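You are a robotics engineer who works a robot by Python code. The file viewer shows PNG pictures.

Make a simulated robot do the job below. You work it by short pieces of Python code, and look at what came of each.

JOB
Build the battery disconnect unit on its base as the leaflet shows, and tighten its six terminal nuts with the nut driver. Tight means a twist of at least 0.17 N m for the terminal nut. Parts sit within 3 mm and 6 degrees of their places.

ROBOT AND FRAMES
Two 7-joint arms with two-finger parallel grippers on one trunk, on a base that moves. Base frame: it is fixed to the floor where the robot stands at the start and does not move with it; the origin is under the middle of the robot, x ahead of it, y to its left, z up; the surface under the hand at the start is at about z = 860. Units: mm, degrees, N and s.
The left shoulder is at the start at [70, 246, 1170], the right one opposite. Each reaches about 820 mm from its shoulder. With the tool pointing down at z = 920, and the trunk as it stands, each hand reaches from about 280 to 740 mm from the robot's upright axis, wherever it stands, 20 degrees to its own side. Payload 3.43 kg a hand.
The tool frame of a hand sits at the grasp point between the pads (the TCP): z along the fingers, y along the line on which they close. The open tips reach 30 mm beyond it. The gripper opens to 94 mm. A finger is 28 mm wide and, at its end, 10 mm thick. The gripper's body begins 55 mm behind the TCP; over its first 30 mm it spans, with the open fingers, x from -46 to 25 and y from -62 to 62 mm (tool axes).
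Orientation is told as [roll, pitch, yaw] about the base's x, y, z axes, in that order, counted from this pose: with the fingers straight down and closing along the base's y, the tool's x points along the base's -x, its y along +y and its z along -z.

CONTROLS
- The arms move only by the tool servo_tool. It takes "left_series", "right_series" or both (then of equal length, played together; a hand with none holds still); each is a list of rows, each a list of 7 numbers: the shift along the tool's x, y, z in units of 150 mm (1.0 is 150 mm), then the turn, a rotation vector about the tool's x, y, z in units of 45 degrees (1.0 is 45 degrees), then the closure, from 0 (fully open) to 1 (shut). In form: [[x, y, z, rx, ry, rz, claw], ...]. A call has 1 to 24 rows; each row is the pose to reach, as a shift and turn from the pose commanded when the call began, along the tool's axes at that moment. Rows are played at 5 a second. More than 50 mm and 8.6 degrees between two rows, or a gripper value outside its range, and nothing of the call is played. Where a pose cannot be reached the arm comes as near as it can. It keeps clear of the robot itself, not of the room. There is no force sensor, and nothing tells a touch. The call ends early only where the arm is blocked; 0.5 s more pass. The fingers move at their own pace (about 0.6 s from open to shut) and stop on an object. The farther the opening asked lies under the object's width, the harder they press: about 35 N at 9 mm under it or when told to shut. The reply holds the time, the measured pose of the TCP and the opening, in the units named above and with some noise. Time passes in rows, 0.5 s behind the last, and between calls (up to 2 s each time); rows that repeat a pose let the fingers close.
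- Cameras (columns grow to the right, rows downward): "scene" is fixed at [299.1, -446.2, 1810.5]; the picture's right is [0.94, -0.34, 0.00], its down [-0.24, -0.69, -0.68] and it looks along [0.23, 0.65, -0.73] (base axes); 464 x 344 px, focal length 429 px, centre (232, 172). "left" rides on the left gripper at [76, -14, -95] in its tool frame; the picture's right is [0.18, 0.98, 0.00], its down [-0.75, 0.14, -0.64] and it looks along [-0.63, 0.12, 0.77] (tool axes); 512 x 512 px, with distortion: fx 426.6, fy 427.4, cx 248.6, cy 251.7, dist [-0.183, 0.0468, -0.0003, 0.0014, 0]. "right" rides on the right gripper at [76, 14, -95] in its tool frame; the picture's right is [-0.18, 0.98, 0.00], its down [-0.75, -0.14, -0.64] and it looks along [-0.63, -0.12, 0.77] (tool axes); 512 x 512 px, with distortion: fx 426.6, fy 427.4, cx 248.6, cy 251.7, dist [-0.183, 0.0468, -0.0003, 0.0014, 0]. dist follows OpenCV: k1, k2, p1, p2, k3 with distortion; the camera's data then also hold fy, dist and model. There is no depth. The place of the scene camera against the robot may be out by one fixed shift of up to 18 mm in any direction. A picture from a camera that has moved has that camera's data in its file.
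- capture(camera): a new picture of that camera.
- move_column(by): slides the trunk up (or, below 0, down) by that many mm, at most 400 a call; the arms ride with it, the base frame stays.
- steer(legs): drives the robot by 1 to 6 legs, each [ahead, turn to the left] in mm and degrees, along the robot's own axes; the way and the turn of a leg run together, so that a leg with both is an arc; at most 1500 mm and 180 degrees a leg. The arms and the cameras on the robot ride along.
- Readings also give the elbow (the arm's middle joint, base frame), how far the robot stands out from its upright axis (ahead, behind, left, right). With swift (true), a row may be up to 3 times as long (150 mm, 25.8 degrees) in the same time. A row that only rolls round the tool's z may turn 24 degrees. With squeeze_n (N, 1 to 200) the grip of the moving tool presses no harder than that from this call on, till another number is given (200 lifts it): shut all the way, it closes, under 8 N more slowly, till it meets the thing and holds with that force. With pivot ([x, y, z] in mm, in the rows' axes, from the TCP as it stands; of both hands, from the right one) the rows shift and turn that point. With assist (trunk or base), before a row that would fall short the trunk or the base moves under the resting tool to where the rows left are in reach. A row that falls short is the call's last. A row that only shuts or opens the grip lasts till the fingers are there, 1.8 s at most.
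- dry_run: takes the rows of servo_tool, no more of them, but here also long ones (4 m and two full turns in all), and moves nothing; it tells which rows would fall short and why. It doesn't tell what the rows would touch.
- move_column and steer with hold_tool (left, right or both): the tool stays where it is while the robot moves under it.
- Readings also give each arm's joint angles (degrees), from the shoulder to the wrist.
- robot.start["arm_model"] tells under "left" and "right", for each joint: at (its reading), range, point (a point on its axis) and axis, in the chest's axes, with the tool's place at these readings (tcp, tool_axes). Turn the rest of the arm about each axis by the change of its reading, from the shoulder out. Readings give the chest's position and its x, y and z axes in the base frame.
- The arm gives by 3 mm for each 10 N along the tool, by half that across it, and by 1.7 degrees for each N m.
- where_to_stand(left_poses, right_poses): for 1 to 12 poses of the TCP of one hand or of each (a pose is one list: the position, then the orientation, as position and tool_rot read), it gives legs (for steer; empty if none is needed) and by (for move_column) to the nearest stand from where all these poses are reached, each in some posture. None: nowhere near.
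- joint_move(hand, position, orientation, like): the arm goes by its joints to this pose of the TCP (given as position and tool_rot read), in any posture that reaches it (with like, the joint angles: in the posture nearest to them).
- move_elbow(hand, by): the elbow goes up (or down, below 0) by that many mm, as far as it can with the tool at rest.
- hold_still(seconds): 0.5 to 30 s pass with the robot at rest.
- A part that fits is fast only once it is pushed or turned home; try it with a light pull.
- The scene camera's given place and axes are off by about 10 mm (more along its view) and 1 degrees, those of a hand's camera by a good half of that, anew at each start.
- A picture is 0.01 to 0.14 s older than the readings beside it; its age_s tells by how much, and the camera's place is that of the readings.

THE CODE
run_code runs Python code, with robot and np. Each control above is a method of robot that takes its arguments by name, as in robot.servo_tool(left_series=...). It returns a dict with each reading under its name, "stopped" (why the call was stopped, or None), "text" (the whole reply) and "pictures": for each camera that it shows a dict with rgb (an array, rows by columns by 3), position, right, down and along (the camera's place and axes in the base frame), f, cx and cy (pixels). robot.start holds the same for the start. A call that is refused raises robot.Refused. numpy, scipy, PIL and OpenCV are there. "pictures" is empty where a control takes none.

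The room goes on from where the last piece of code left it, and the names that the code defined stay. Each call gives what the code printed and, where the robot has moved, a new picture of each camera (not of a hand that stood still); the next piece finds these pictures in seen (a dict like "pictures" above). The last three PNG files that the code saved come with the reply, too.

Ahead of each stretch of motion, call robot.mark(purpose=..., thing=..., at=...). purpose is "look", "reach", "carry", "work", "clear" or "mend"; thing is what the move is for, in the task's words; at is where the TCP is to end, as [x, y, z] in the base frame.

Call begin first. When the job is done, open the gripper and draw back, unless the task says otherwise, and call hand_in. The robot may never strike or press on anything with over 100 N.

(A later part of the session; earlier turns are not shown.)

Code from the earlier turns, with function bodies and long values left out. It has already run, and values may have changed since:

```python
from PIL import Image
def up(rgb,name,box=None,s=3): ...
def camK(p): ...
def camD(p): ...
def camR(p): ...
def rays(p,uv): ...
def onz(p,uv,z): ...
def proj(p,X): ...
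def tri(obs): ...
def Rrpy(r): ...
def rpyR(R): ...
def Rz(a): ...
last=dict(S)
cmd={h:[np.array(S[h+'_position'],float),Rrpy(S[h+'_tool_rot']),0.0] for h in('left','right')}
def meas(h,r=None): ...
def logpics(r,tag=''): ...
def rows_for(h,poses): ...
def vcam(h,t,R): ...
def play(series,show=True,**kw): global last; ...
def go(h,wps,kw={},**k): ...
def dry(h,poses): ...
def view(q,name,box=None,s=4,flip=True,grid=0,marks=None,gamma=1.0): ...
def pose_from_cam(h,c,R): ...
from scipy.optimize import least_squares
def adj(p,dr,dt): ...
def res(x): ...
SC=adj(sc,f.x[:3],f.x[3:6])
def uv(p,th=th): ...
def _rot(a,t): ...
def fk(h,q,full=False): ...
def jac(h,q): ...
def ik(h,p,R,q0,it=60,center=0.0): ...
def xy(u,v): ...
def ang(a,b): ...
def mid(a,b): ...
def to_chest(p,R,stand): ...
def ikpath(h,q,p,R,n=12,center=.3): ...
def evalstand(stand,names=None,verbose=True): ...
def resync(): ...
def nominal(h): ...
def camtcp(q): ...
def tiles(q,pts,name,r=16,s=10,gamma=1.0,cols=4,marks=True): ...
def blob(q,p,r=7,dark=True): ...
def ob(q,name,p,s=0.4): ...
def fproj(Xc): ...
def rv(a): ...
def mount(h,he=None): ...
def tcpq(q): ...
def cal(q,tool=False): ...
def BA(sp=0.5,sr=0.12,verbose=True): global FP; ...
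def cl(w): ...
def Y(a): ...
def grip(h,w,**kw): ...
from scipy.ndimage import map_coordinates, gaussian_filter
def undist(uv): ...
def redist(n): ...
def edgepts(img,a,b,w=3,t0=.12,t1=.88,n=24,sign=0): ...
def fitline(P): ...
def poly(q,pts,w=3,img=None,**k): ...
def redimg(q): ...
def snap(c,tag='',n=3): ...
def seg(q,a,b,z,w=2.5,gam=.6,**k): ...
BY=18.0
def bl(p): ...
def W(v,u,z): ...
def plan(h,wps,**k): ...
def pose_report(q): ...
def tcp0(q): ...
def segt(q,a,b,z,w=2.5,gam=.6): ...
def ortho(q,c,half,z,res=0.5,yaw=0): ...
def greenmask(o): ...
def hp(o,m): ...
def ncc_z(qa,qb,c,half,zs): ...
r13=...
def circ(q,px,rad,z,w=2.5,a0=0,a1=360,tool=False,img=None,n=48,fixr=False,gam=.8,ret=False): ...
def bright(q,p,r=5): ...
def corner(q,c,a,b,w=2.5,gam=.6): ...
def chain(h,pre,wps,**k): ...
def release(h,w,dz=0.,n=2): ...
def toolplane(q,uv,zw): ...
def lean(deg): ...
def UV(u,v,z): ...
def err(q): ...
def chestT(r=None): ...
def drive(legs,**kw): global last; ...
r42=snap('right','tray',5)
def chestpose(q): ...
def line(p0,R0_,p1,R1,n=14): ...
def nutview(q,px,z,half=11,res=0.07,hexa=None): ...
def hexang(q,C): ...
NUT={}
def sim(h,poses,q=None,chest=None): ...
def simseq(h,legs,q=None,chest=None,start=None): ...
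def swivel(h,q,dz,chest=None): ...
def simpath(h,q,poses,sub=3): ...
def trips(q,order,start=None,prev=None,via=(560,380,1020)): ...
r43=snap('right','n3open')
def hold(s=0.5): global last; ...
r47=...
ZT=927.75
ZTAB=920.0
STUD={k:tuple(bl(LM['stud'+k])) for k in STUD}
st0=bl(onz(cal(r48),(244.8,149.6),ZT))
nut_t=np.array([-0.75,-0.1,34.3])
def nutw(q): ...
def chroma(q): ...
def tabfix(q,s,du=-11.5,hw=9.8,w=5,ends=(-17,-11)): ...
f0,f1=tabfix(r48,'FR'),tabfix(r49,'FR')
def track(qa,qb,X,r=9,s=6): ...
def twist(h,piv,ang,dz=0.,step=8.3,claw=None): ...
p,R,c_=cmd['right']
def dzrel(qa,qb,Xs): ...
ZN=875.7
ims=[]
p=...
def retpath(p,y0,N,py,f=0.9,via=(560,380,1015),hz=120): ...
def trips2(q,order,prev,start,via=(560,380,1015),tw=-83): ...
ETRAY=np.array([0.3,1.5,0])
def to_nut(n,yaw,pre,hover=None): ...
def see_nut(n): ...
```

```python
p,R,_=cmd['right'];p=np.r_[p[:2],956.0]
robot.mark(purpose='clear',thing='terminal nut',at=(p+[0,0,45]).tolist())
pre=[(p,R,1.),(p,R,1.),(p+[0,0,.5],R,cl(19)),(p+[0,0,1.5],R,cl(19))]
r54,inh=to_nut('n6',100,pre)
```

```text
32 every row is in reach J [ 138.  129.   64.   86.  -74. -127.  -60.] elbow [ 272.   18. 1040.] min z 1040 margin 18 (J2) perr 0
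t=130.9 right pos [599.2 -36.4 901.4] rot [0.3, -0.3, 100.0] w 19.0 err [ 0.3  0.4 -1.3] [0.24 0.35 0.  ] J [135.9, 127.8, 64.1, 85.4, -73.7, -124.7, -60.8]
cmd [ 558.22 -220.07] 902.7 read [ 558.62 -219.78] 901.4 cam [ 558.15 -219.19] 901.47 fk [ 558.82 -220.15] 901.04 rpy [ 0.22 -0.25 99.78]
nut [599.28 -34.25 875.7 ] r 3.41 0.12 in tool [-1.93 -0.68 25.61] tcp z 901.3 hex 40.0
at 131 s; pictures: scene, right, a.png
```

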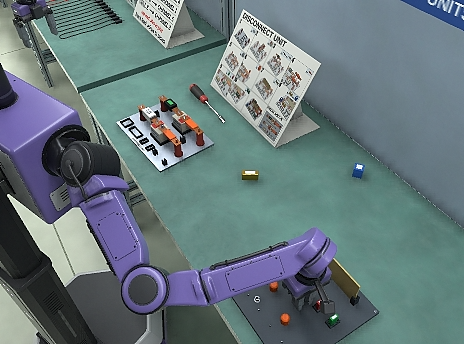

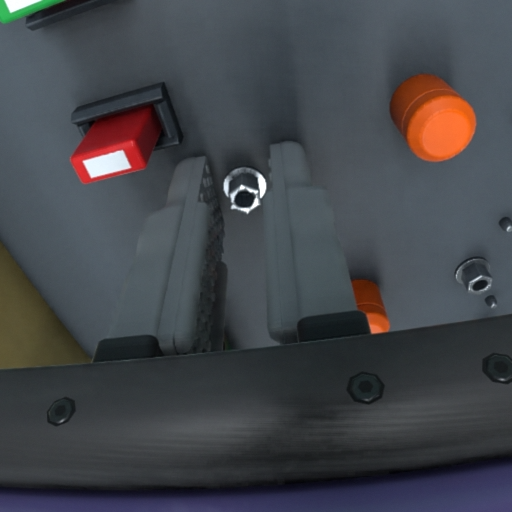

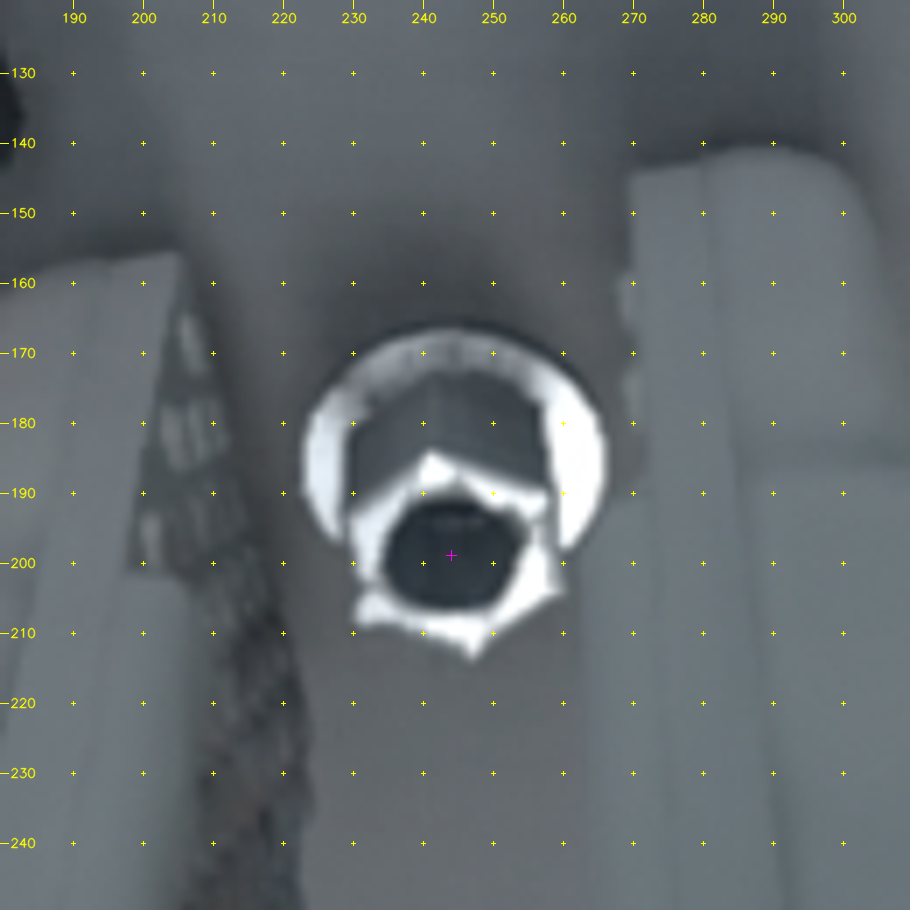

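```python
def nut_inhand(q,inh):
    """x of the held nut from its flange's near edge, checked against the picture before the grip"""
    zb=inh[2]+8.7;p=cal(q,True);A=np.radians(np.linspace(-25,25,13));img=np.log(q['rgb'].astype(float).mean(2)+8);xs=np.arange(-1.5,1.51,.05)+inh[0]
    pr=[np.mean(map_coordinates(img,proj(p,np.c_[x+7.55*np.cos(A),-.1+7.55*np.sin(A),0*A+zb]).T[::-1],order=1)) for x in xs]
    return xs[np.abs(np.gradient(gaussian_filter(np.array(pr),2))).argmax()],zb
def carry_nut(s,inh,yaw=108,via=(560,380,1015)):
    global nut_t,f0,st0
    grip('right',0);assert 8.5<last['right_gripper_width']<10.2
    nut_t=np.array([inh[0],-0.1,inh[2]+8.7]);tg=W(*STUD[s],ZT)-Y(yaw)@nut_t;e0=Rz(BY)@[1.0,1.0,0.7];p,R,_=cmd['right'];y0=rpyR(R)[2]
    robot.mark(purpose='carry',thing='terminal nut',at=tg.tolist())
    ps=plan('right',[(p+[0,0,95],R,None,30),(via,Y((y0+yaw)/2),None,45),(tg-e0+[0,0,58]-10*Rz(BY)[:,1],Y(yaw),None,42),(tg-e0+[0,0,32],Y(yaw),None,15),(tg-e0+[0,0,20],Y(yaw),None,6)],blend=1.1)
    d=dry('right',ps);print(len(ps),d,sim('right',ps)[1]);assert 'every row' in d
    play({'right':ps});q=snap('right','nut'+s+'hover',5);pose_report(q)
    c_,C,r_,e_=circ(q,proj(cal(q),W(*STUD[s],ZT)),2.2,ZT,w=2.5);st0=bl(C);f0=tabfix(q,s)
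    print('stud',st0,'known',np.array(STUD[s]),'r',round(r_,2),round(e_,2),'tab',f0,'in hand',nut_t,nut_inhand(q,inh),'nut',nutw(q))
    view(q,'a.png',(190,100,300,230),s=8,grid=10,flip=False,gamma=.7,marks=[c_,proj(cal(q,True),nut_t-[0,0,8.7]),proj(cal(q,True),nut_t+[7.55,0,0])]);return q
r55=carry_nut('FM',inh)
```

```text
t=131.4 right pos [599.3 -36.5 901.1] rot [0.3, -0.3, 100.0] w 9.0 err [ 0.4  0.3 -1.6] [0.24 0.35 0.  ] J [136.0, 127.8, 64.1, 85.3, -73.7, -124.6, -60.8]
25 every row is in reach J [105.  24.  75. 102. -50. -94.  29.] elbow [ 491.  349. 1233.] min z 1053 margin 20 (J2) perr 0
t=137.5 right pos [412.3 671.6 981.7] rot [-0.1, -0.1, 108.0] w 9.0 err [-0.32  1.58  0.34] [ 0.13 -0.06 -0.  ] J [106.2, 23.2, 73.1, 101.4, -49.8, -92.1, 27.9]
cmd [599.47 509.72] 981.36 read [599.66 511.32] 981.7 cam [600.56 510.84] 983.06 fk [599.11 511.65] 981.84 rpy [ -0.05  -0.03 107.77]
stud [600.41 513.11] known [600.57 512.65] r 2.06 0.04 tab (array([600.78, 499.18]), np.float64(20.7)) in hand [-1.93 -0.1  34.31] (np.float64(-2.1804517663515015), np.float64(34.31020524174527)) nut (array([599.92, 513.25]), np.float64(947.8916360490261))
at 138 s; pictures: scene, right, a.png
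```

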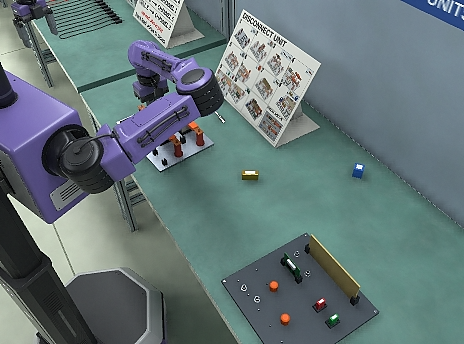

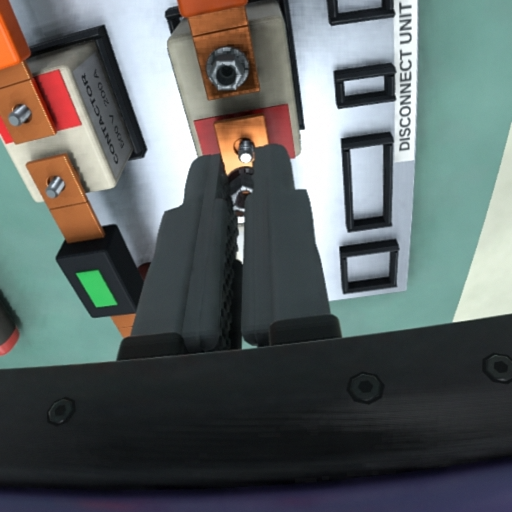

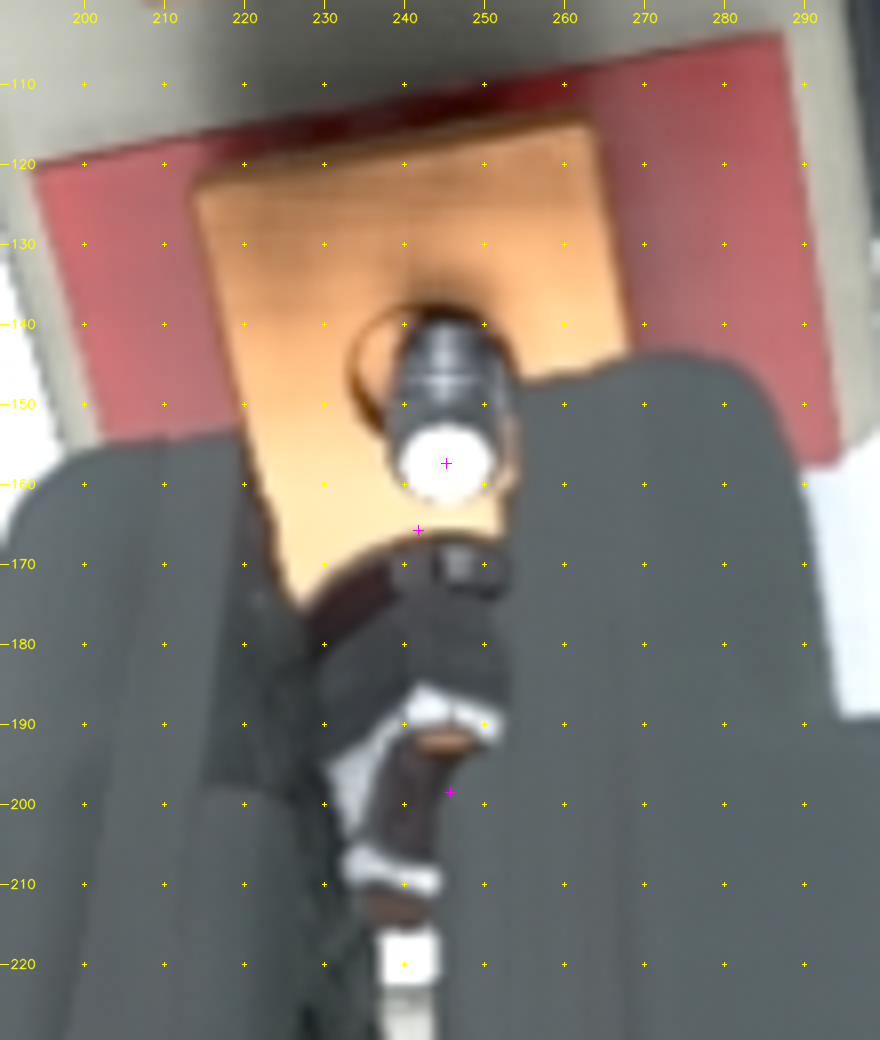

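```python
def autopts(q,s):
    """patches with known height, clear of the fingers"""
    p=cal(q);out=[]
    for k in STUD:
        if k!=s: out.append(W(*STUD[k],ZT if k not in DONE else 931.5))
    v,u=STUD[s];du=-11.5 if s not in('FM','BM') else -12
    out+=[W(v-9.8,u+du,ZTAB),W(v+9.8,u+du,ZTAB)]
    out+=[W(v_,u_,866) for v_,u_ in[(520,490),(520,530),(515,663.5),(722,664.3),(548,575),(548,610),(540,640)]]
    return out
def free(px):
    x,y=px
    if not(16<x<496 and 16<y<325): return False
    l=np.interp(y,[140,155,210,335],[999,170,140,105]);r=np.interp(y,[130,145,190,320],[0,305,325,350])
    return y<138 or x<l or x>r
def refine(qa,qb,Xs,verbose=True):
    Xs=[X for X in Xs if free(proj(cal(qa),X)) and free(proj(cal(qb),X))]
    pb=[track(qa,qb,X,r=8,s=5) for X in Xs];m=[(X,p[0]) for X,p in zip(Xs,pb) if p[1]>.8];cb=cal(qb)
    def f(d):
        c=dict(cb);c['position']=cb['position']+d;return np.r_[np.concatenate([proj(c,X)-p for X,p in m])/.4,d/.6]
    o=least_squares(f,np.zeros(3),loss='soft_l1')
    if verbose: print('  tracked',len(m),'of',len(Xs),'shift',bl(o.x),o.x[2].round(2),'res',np.abs(o.fun[:-3]).max().round(1))
    return o.x
DONE={'FR'}
def nut_off(qa,qb,s):
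    d=refine(qa,qb,autopts(qa,s));n,z=nutw(qb);n=n+bl(d);f1=tabfix(qb,s)
    print('  stud - nut',st0-n,'by tab',st0+f1[0]-f0[0]-nutw(qb)[0],f1[1],'gap',round(z+d[2]-ZT,2));return st0-n,z+d[2]
def nut_low(qa,s,dv=0.,k=0.8):
    n,z=nutw(qa);off=st0-n;p,R,_=cmd['right']
    go('right',[(p+Rz(BY)@[k*off[0]+dv,k*off[1],0]+[0,0,ZT+2.6-z],R,None,6)],ease=False)
    q=snap('right','nut'+s+'low',4);return q,*nut_off(qa,q,s)
nut_t[0]=-2.05
r56,off,zb_=nut_low(r55,'FM',dv=-0.5)
view(r56,'a.png',(190,100,300,230),s=8,grid=10,flip=False,gamma=.7)
```

```text
t=138.6 right pos [412.4 670.9 963.2] rot [-0.1, -0.1, 108.0] w 9.0 err [-0.18  1.11 -0.62] [ 0.13 -0.06 -0.  ] J [103.4, 23.3, 72.9, 101.4, -53.1, -90.9, 28.0]
  tracked 8 of 10 shift [-0.22 -0.58] 1.33 res 11.4
  stud - nut [0.62 0.44] by tab [ 1.24 -0.03] 18.22 gap 2.35
at 139 s; pictures: scene, right, a.png
```

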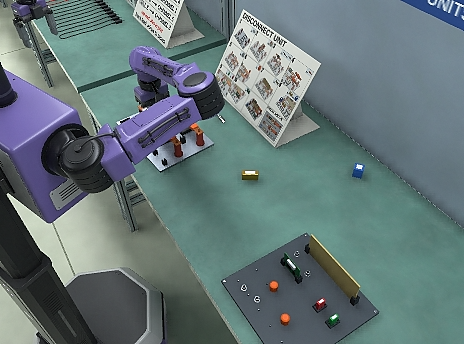

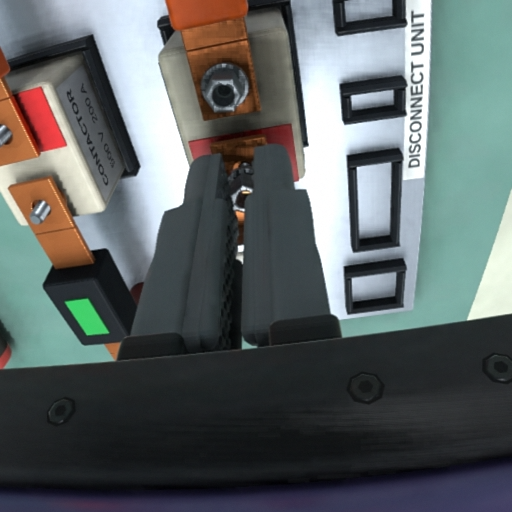

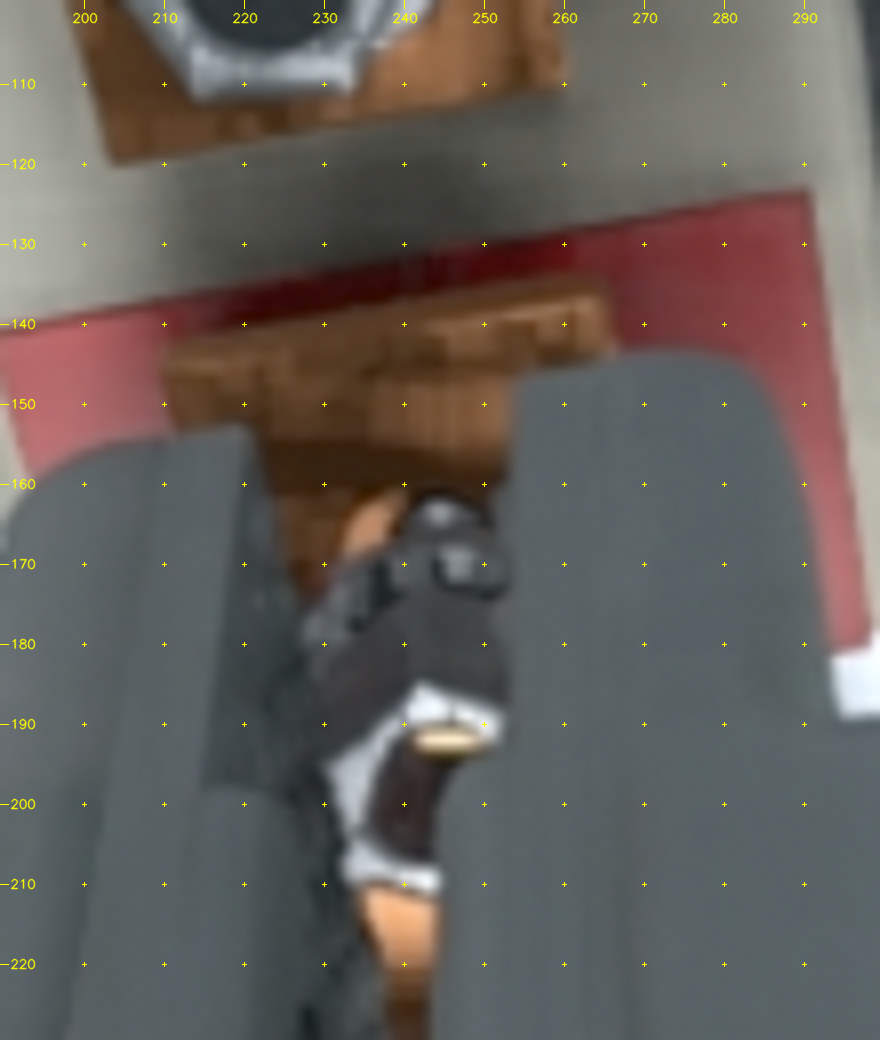

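```python
def nut_on(s,off,zb_,tw=-83,k=0.7):
    p,R,_=cmd['right'];p=p+Rz(BY)@[k*off[0],k*off[1],0];dz=921.0-zb_
    pre=[(p+[0,0,dz*f],R,1.) for f in(.05,.2,.4,.6,.8,.95)]
    save=list(cmd['right']);cmd['right']=list(pre[-1]);ps=pre+twist('right',nut_t,tw,dz=-0.8);cmd['right']=save
    robot.mark(purpose='work',thing='terminal nut',at=ps[-1][0].tolist())
    play({'right':ps});q=snap('right','nut'+s+'on',4);print('nut',nutw(q),'stud',st0)
    view(q,'a.png',(130,60,380,300),s=4,grid=20,flip=False,gamma=.7);return q
r57=nut_on('FM',off,zb_)
```

```text
t=142.4 right pos [411.4 673.1 957.9] rot [0.0, -0.3, 25.3] w 9.0 err [0.94 1.68 3.52] [ 0.13 -0.27  0.3 ] J [115.8, 17.3, 58.8, 101.1, -46.8, -76.1, 102.1]
nut (array([600.99, 512.73]), np.float64(923.5615485846595)) stud [600.41 513.11]
at 142 s; pictures: scene, right, a.png
```

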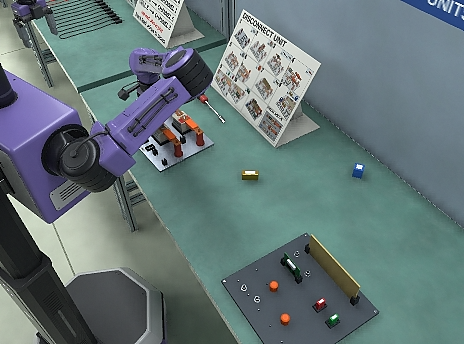

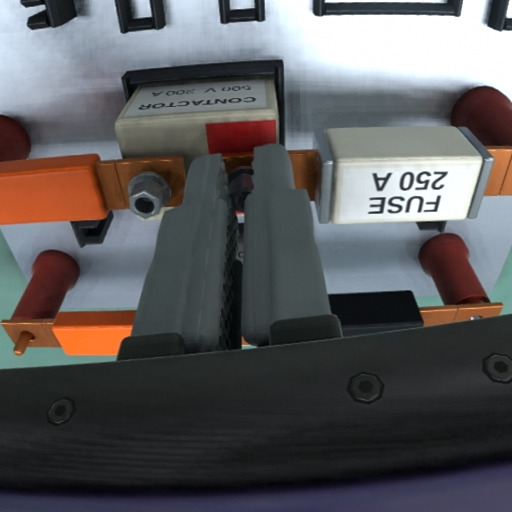

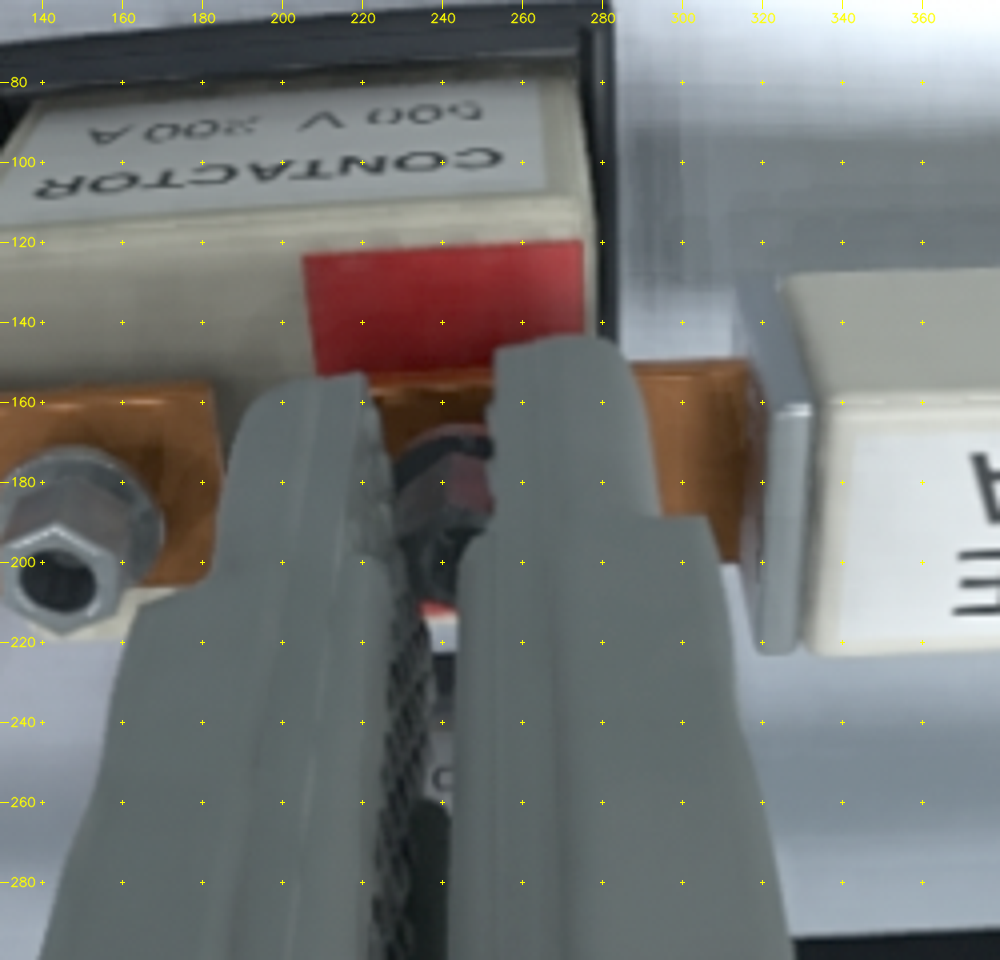

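```python
DONE.add('FM');ETRAY=np.array([0.3,1.0,0])
def leave_nut():
    p,R,_=cmd['right'];robot.mark(purpose='clear',thing='terminal nut',at=(p+[0,0,45]).tolist())
    return [(p+[0,0,1.5],R,cl(19)),(p+[0,0,3],R,cl(19))]
r58,inh=to_nut('n2',102,leave_nut())
```

```text
28 every row is in reach J [ 129.  147.   71.  112.  -70. -132.  -53.] elbow [ 176.   27. 1022.] min z 1009 margin 0 (J2) perr 0
t=149.0 right pos [504.3   7.  900.7] rot [0.4, -0.1, 102.0] w 19.2 err [ 1.23  1.55 -2.  ] [0.01 0.41 0.  ] J [115.9, 143.0, 71.5, 111.6, -70.1, -117.9, -57.3]
cmd [ 480.13 -150.27] 902.7 read [ 481.78 -149.18] 900.7 cam [ 482.09 -149.71] 902.38 fk [ 480.62 -150.6 ] 902.6 rpy [  0.39   0.02 101.93]
nut [503.35   7.37 875.7 ] r 3.38 0.19 in tool [-1.21  0.47 26.2 ] tcp z 901.89 hex 44.0
at 149 s; pictures: scene, right, a.png
```

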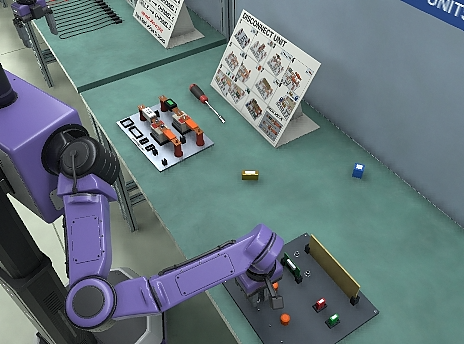

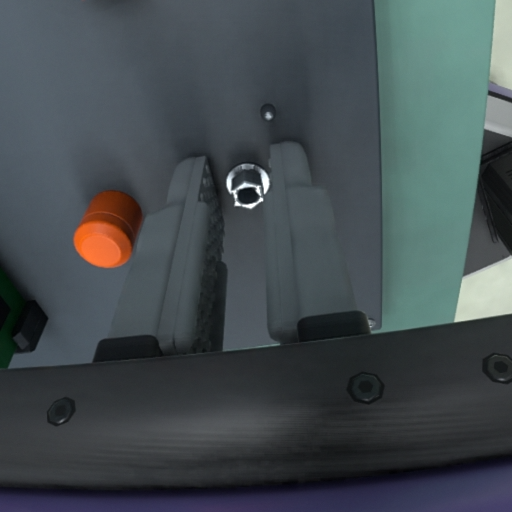

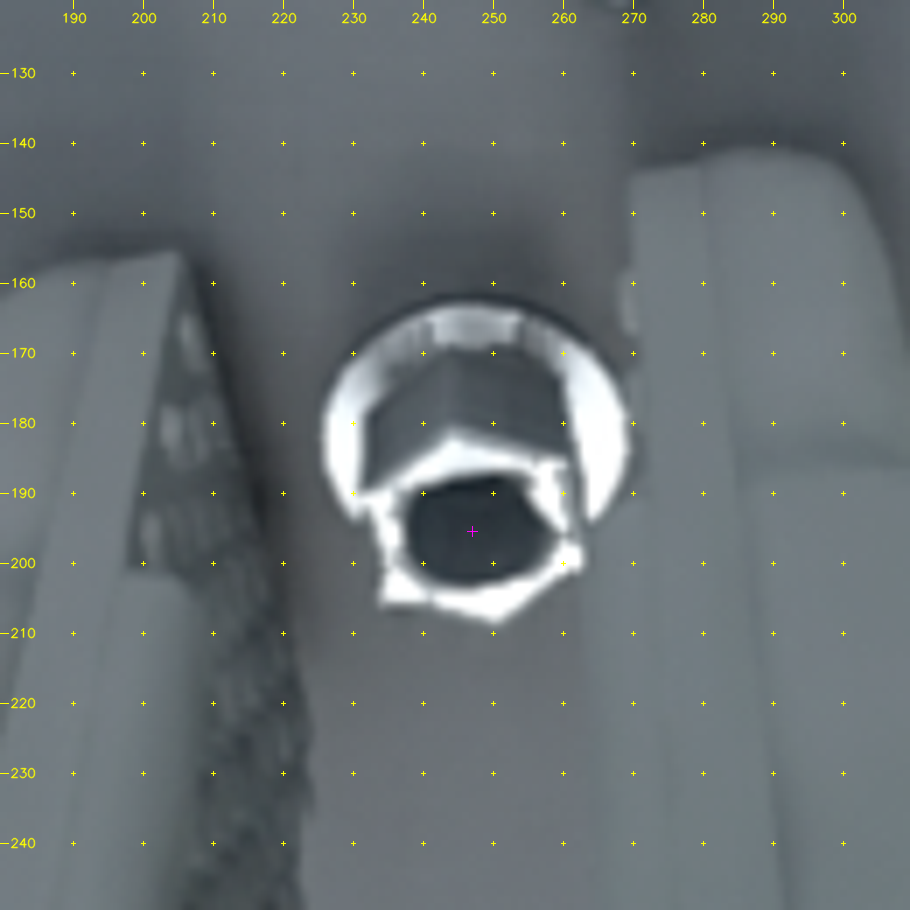

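```python
r59=carry_nut('BR',inh)
```

```text
t=149.6 right pos [504.3   6.9 900.5] rot [0.4, -0.1, 102.0] w 9.1 err [ 1.23  1.45 -2.2 ] [0.01 0.41 0.  ] J [116.0, 143.0, 71.5, 111.6, -70.1, -117.9, -57.3]
24 every row is in reach J [  92.   29.   88.   90.  -54. -107.   21.] elbow [ 502.  329. 1180.] min z 1077 margin 4 (J2) perr 0
t=154.8 right pos [504.2 665.6 982.1] rot [0.2, -0.4, 108.0] w 9.1 err [1.43 1.35 0.15] [0.32 0.31 0.  ] J [92.1, 29.1, 87.9, 89.7, -53.4, -107.6, 21.1]
cmd [683.43 476.38] 981.95 read [685.2  477.22] 982.1 cam [685.6  475.91] 981.82 fk [685.06 475.85] 981.6 rpy [  0.22  -0.21 107.7 ]
stud [684.32 477.94] known [684.53 478.59] r 2.12 0.06 tab (array([684.76, 466.21]), np.float64(20.22)) in hand [-1.21 -0.1  34.9 ] (np.float64(-1.0133631586743448), np.float64(34.898567450548754)) nut (array([685.23, 477.73]), np.float64(946.9489797023033))
at 155 s; pictures: scene, right, a.png
```

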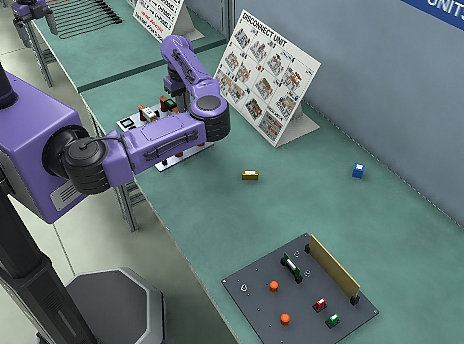

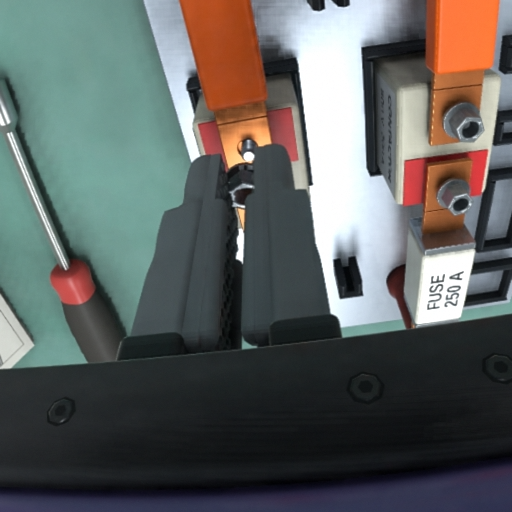

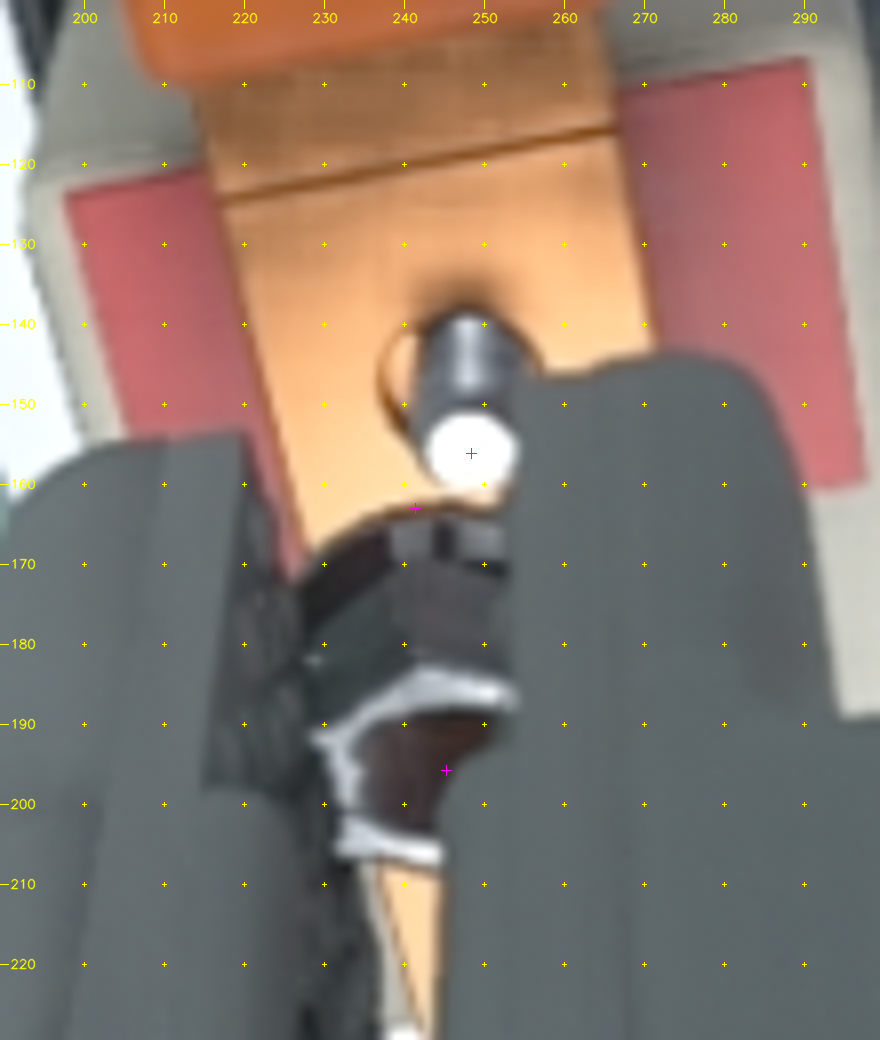

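```python
def finish_nut(qa,s,inh):
    nut_t[0]=(nut_t[0]+nut_inhand(qa,inh)[0])/2
    q,off,zb_=nut_low(qa,s)
    if np.linalg.norm(off)>1.6 or zb_<ZT+0.3:
        view(q,'a.png',(190,100,300,230),s=8,grid=10,flip=False,gamma=.7);print('NOT put on');return q,off,zb_
    return nut_on(s,off,zb_),off,zb_
r60,off,zb_=finish_nut(r59,'BR',inh)
```

```text
t=155.9 right pos [504.8 666.6 965.7] rot [0.1, -0.4, 108.0] w 9.1 err [2.8  2.35 0.35] [0.35 0.22 0.  ] J [90.2, 28.9, 88.1, 89.7, -55.7, -106.5, 20.7]
  tracked 4 of 6 shift [-0.72 -0.77] -0.28 res 12.7
  stud - nut [-0.61 -0.12] by tab [-0.19 -0.18] 19.36 gap 3.57
t=159.6 right pos [503.6 666.8 957.4] rot [0.2, -0.3, 25.2] w 9.1 err [3.28 2.05 2.65] [ 0.31 -0.19  0.2 ] J [98.3, 27.5, 75.7, 89.9, -54.1, -95.1, 98.2]
nut (array([685.28, 478.69]), np.float64(922.4959278006229)) stud [684.32 477.94]
at 160 s; pictures: scene, right, a.png
```

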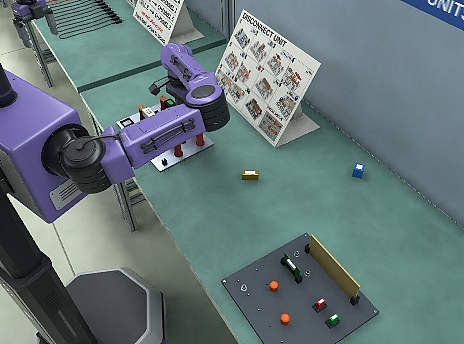

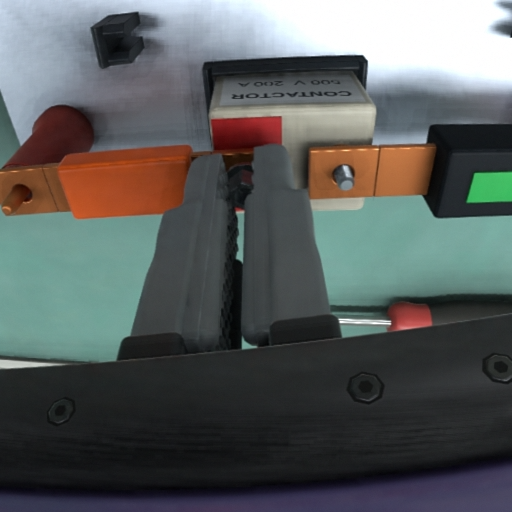

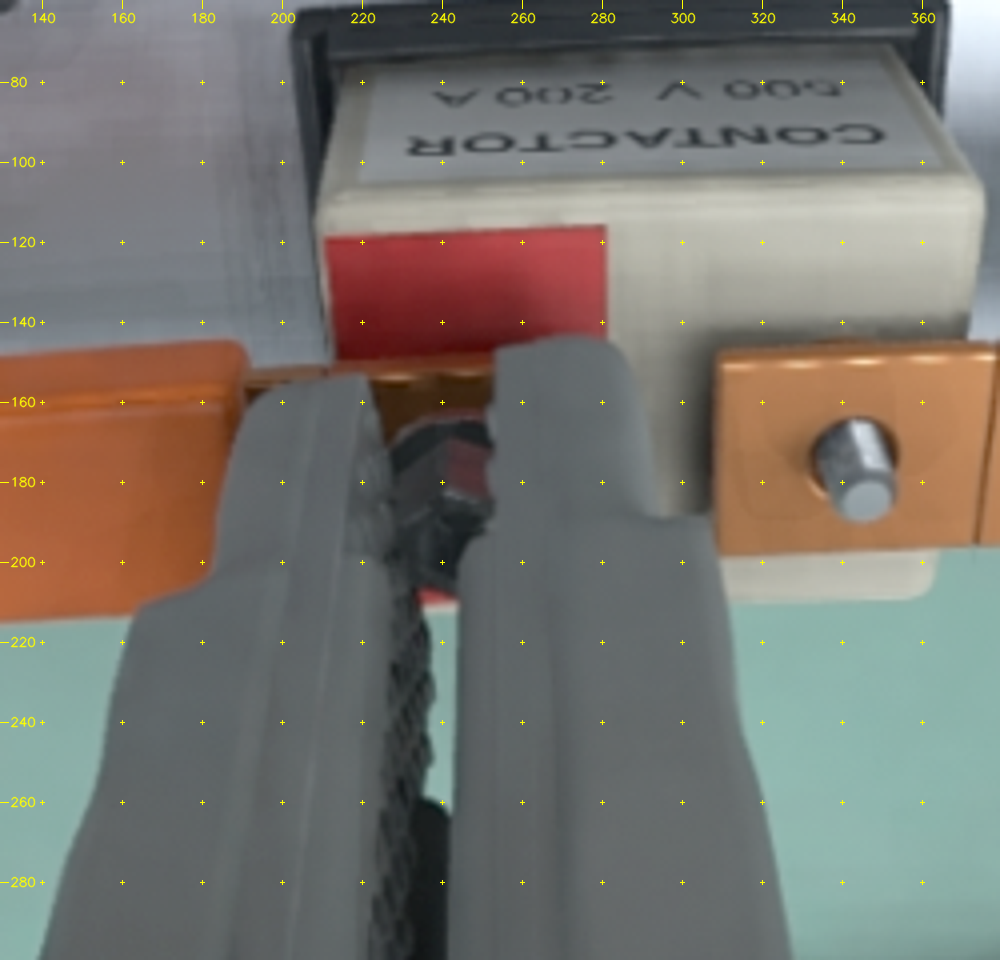

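```python
DONE.add('BR');ETRAY=np.array([0.5,1.2,0.3])
def refine(qa,qb,Xs,verbose=True):
    ok=lambda q,X:all(free(proj(cal(q),X)+d) for d in([0,0],[0,9],[7,7],[-7,7]))
    Xs=[X for X in Xs if ok(qa,X) and ok(qb,X)]
    pb=[track(qa,qb,X,r=8,s=5) for X in Xs];m=[(X,p[0]) for X,p in zip(Xs,pb) if p[1]>.8];cb=cal(qb)
    if not m: print('  nothing tracked');return np.zeros(3)
    def f(d):
        c=dict(cb);c['position']=cb['position']+d;return np.r_[np.concatenate([proj(c,X)-p for X,p in m])/.5,d/.5]
    o=least_squares(f,np.zeros(3),loss='soft_l1');o=least_squares(f,o.x,loss='cauchy',f_scale=1.5)
    if verbose: print('  tracked',len(m),'of',len(Xs),'shift',bl(o.x),o.x[2].round(2),'res',np.abs(o.fun[:-3]).reshape(-1,2).max(1).round(1))
    return o.x
r61,inh=to_nut('n1',101,leave_nut())
```

```text
27 every row is in reach J [ 115.  147.   70.  121.  -71. -119.  -50.] elbow [ 151.   11. 1065.] min z 1065 margin 0 (J2) perr 0
t=166.1 right pos [484.1  44.6 901.7] rot [0.3, -0.2, 100.9] w 18.8 err [ 0.25  0.45 -0.7 ] [ 0.14  0.33 -0.1 ] J [107.6, 144.5, 72.0, 120.8, -69.7, -111.3, -52.3]
cmd [ 473.81 -107.53] 902.4 read [ 474.19 -107.18] 901.7 cam [ 474.26 -106.  ] 902.54 fk [ 473.72 -106.78] 901.39 rpy [  0.3   -0.16 100.77]
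nut [483.87  46.37 875.7 ] r 3.48 0.15 in tool [-1.19 -0.44 26.18] tcp z 901.88 hex 43.0
at 166 s; pictures: scene, right, a.png
```

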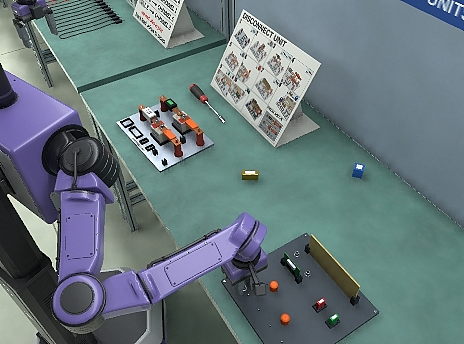

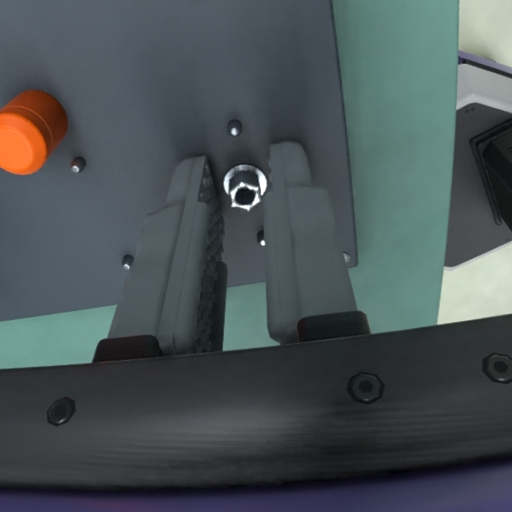

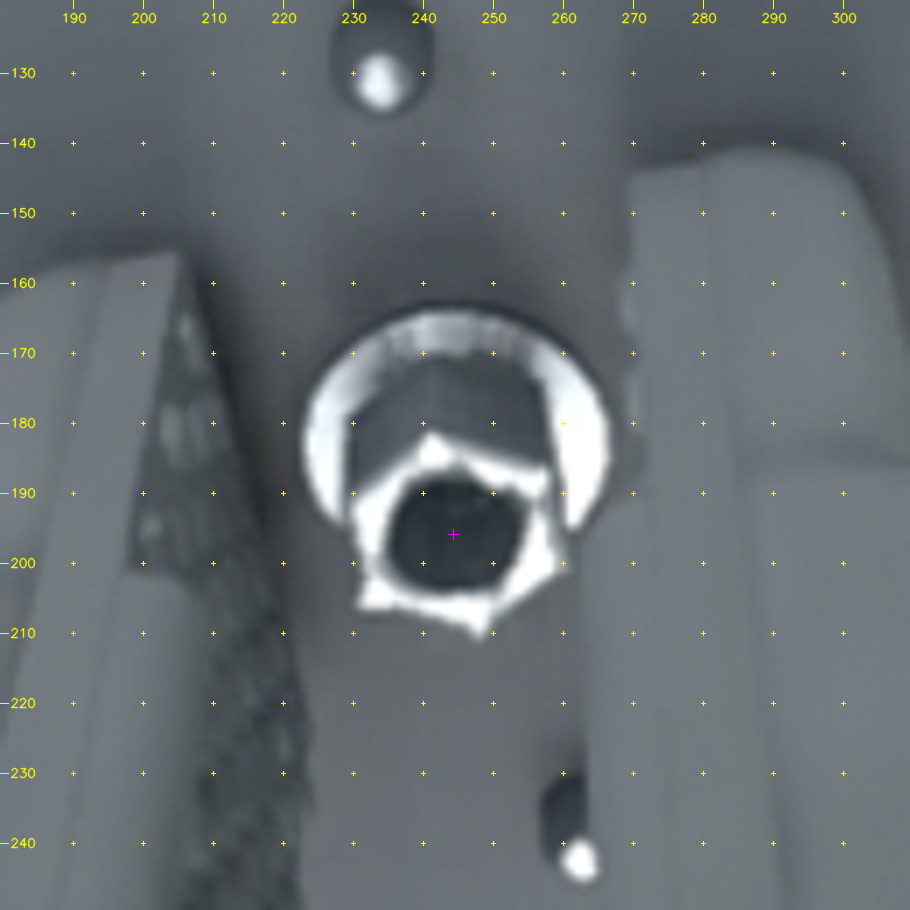

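```python
r62=carry_nut('BM',inh)
```

```text
t=166.6 right pos [484.2  44.6 901.8] rot [0.3, -0.2, 100.9] w 9.2 err [ 0.35  0.45 -0.6 ] [ 0.14  0.33 -0.1 ] J [107.6, 144.5, 72.0, 120.8, -69.7, -111.2, -52.3]
24 every row is in reach J [  87.   23.   94.   84.  -56. -113.   24.] elbow [ 494.  361. 1159.] min z 1100 margin 3 (J2) perr 0
t=171.8 right pos [493.3 697.4 981.8] rot [0.3, -0.2, 108.0] w 9.2 err [ 0.95  1.27 -0.13] [0.1  0.35 0.  ] J [87.8, 22.5, 93.5, 83.7, -55.1, -112.6, 24.1]
cmd [683.37 509.91] 981.93 read [684.66 510.83] 981.8 cam [683.68 510.1 ] 983.31 fk [683.71 510.65] 982.78 rpy [  0.35  -0.15 107.78]
stud [684.87 512.66] known [684.47 512.1 ] r 2.03 0.05 tab (array([685.27, 500.01]), np.float64(19.97)) in hand [-1.19 -0.1  34.88] (np.float64(-0.9416746739624051), np.float64(34.87921566419389)) nut (array([683.93, 511.85]), np.float64(947.7571629500997))
at 172 s; pictures: scene, right, a.png
```

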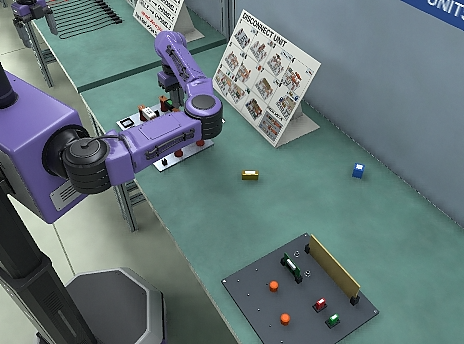

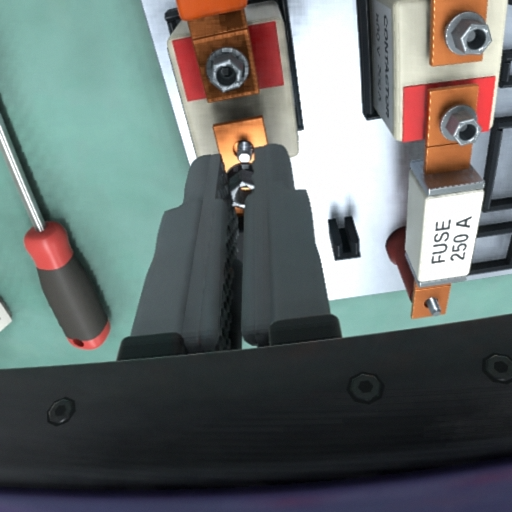

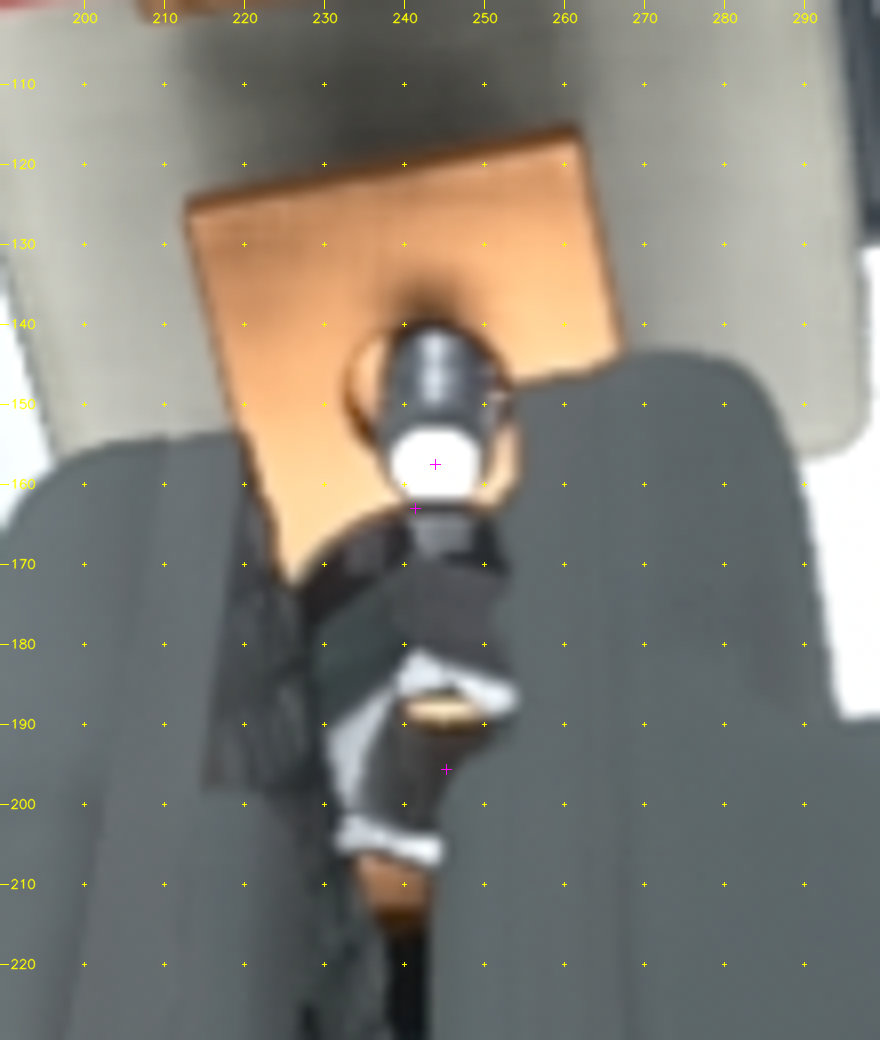

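```python
r63,off,zb_=finish_nut(r62,'BM',inh)
```

```text
t=172.9 right pos [494.3 699.  963.9] rot [0.3, -0.2, 108.1] w 9.2 err [ 1.46  1.93 -0.62] [0.1  0.35 0.1 ] J [84.6, 22.2, 94.2, 83.2, -58.6, -111.6, 23.1]
  tracked 2 of 3 shift [-0.28  0.46] 0.34 res [0.9 1.1]
  stud - nut [-0.42  0.1 ] by tab [-0.42 -0.  ] 19.53 gap 1.89
t=176.7 right pos [491.9 697.9 957.9] rot [0.2, -0.3, 25.2] w 9.2 err [0.61 0.17 2.39] [ 0.31 -0.19  0.2 ] J [94.2, 21.8, 81.2, 83.7, -54.9, -99.7, 100.8]
nut (array([684.76, 512.76]), np.float64(923.3280862268184)) stud [684.87 512.66]
at 177 s; pictures: scene, right, a.png
```

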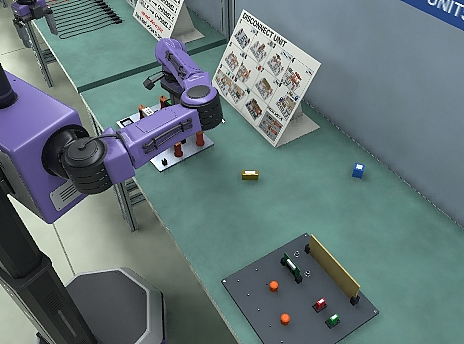

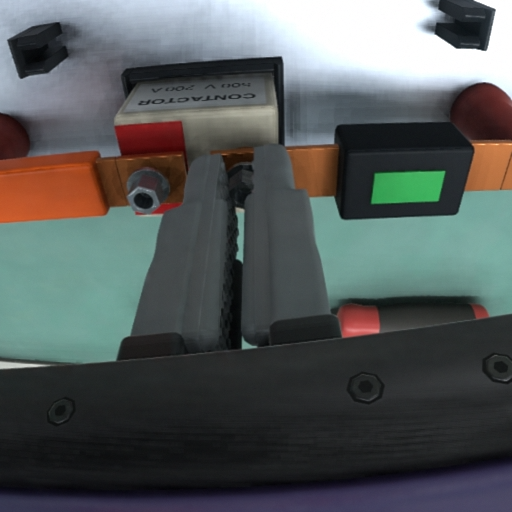

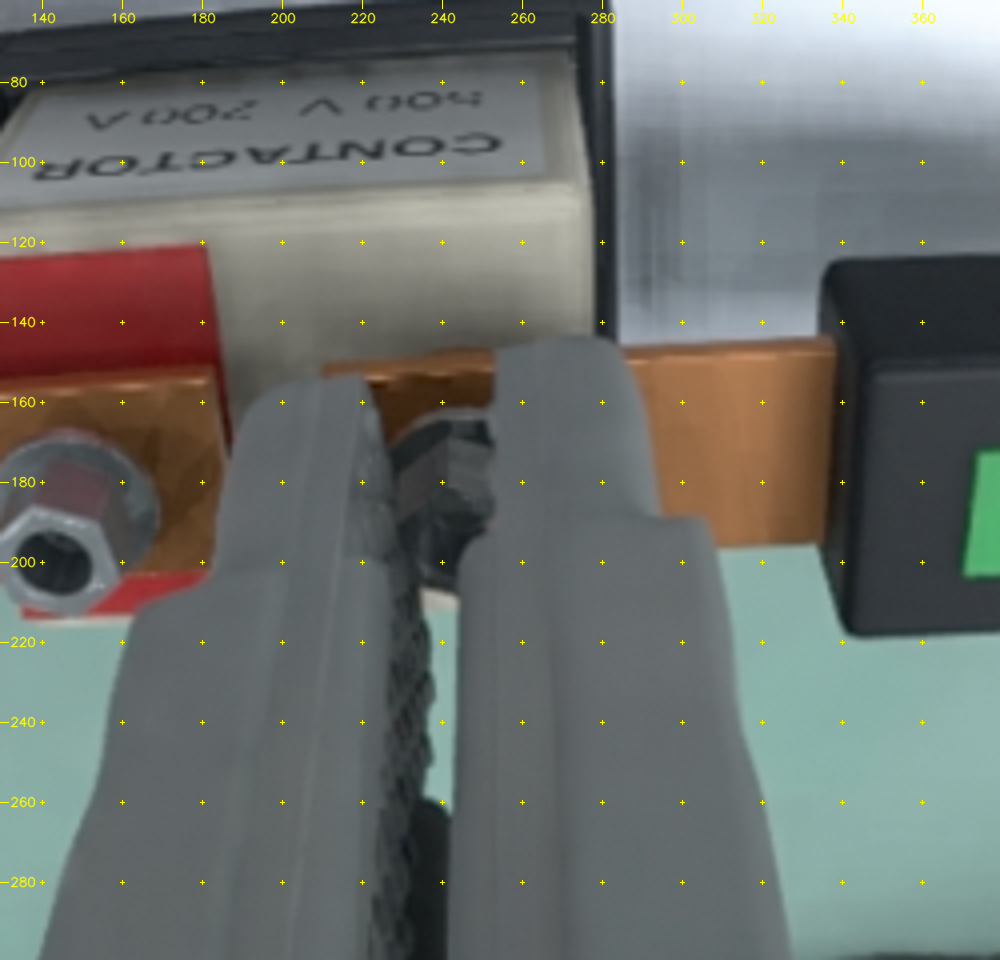

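```python
DONE.add('BM')
for z in(900,905,910): print('pcb top',z,[uv(onz(cal(r42),p_,z)) for p_ in[(227,321.5),(323,308)]],uv(onz(SC,(284.5,253),z)))
print('barrier foot',[uv(onz(cal(r42),p_,866.5)) for p_ in[(128,347),(308,326)]],'pcb foot',[uv(onz(cal(r42),p_,866.5)) for p_ in[(239,265),(304,255.5)]])
for z in(920,925,930): print('barrier top',z,[uv(onz(cal(r13),p_,z)) for p_ in[(511,141),(470,228)]])
def retpath(p,y0,N,py,f=0.9,via=(560,380,1015),hz=120):
    return [(p+[0,0,45],Y(y0+(py-y0)*0.1*f),None,30),(np.array(via),Y(y0+(py-y0)*f),None,45),(N+[0,0,HZ],Y(py),None,45),(N+[0,0,HZ-40],Y(py),None,28)]
HZ=140
r64,inh=to_nut('n4',42,leave_nut())
```

```text
pcb top 900 [array([-119.89,  625.69]), array([-54.5 , 624.98])] [-48.9  613.24]
pcb top 905 [array([-118.4 ,  620.12]), array([-54.72, 619.42])] [-51.34 610.96]
pcb top 910 [array([-116.92,  614.55]), array([-54.94, 613.87])] [-53.78 608.67]
barrier foot [array([-222.65,  680.65]), array([-66.7 , 681.23])] pcb foot [array([-107.92,  605.92]), array([-61.87, 606.01])]
barrier top 920 [array([-125.86,  666.64]), array([-74.3 , 665.05])]
barrier top 925 [array([-127.68,  670.37]), array([-77.59, 668.83])]
barrier top 930 [array([-129.49,  674.1 ]), array([-80.87, 672.6 ])]
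25 every row is in reach J [106. 109.  67.  92. -65. -99.   8.] elbow [ 324.    6. 1139.] min z 1139 margin 23 (J4) perr 0
t=182.7 right pos [647.9  87.9 899. ] rot [0.2, 0.1, 42.0] w 18.9 err [ 1.5  0.2 -3.4] [ 0.08  0.21 -0.  ] J [107.0, 108.3, 65.3, 92.1, -65.5, -98.3, 7.4]
cmd [ 641.86 -116.34] 902.4 read [ 643.35 -116.61] 899.0 cam [ 642.59 -115.11] 900.78 fk [ 643.52 -117.28] 899.66 rpy [ 0.16  0.06 41.84]
nut [646.75  89.63 875.7 ] r 3.33 0.08 in tool [-0.4   1.64 24.12] tcp z 899.81 hex 18.0
at 183 s; pictures: scene, right, a.png
```

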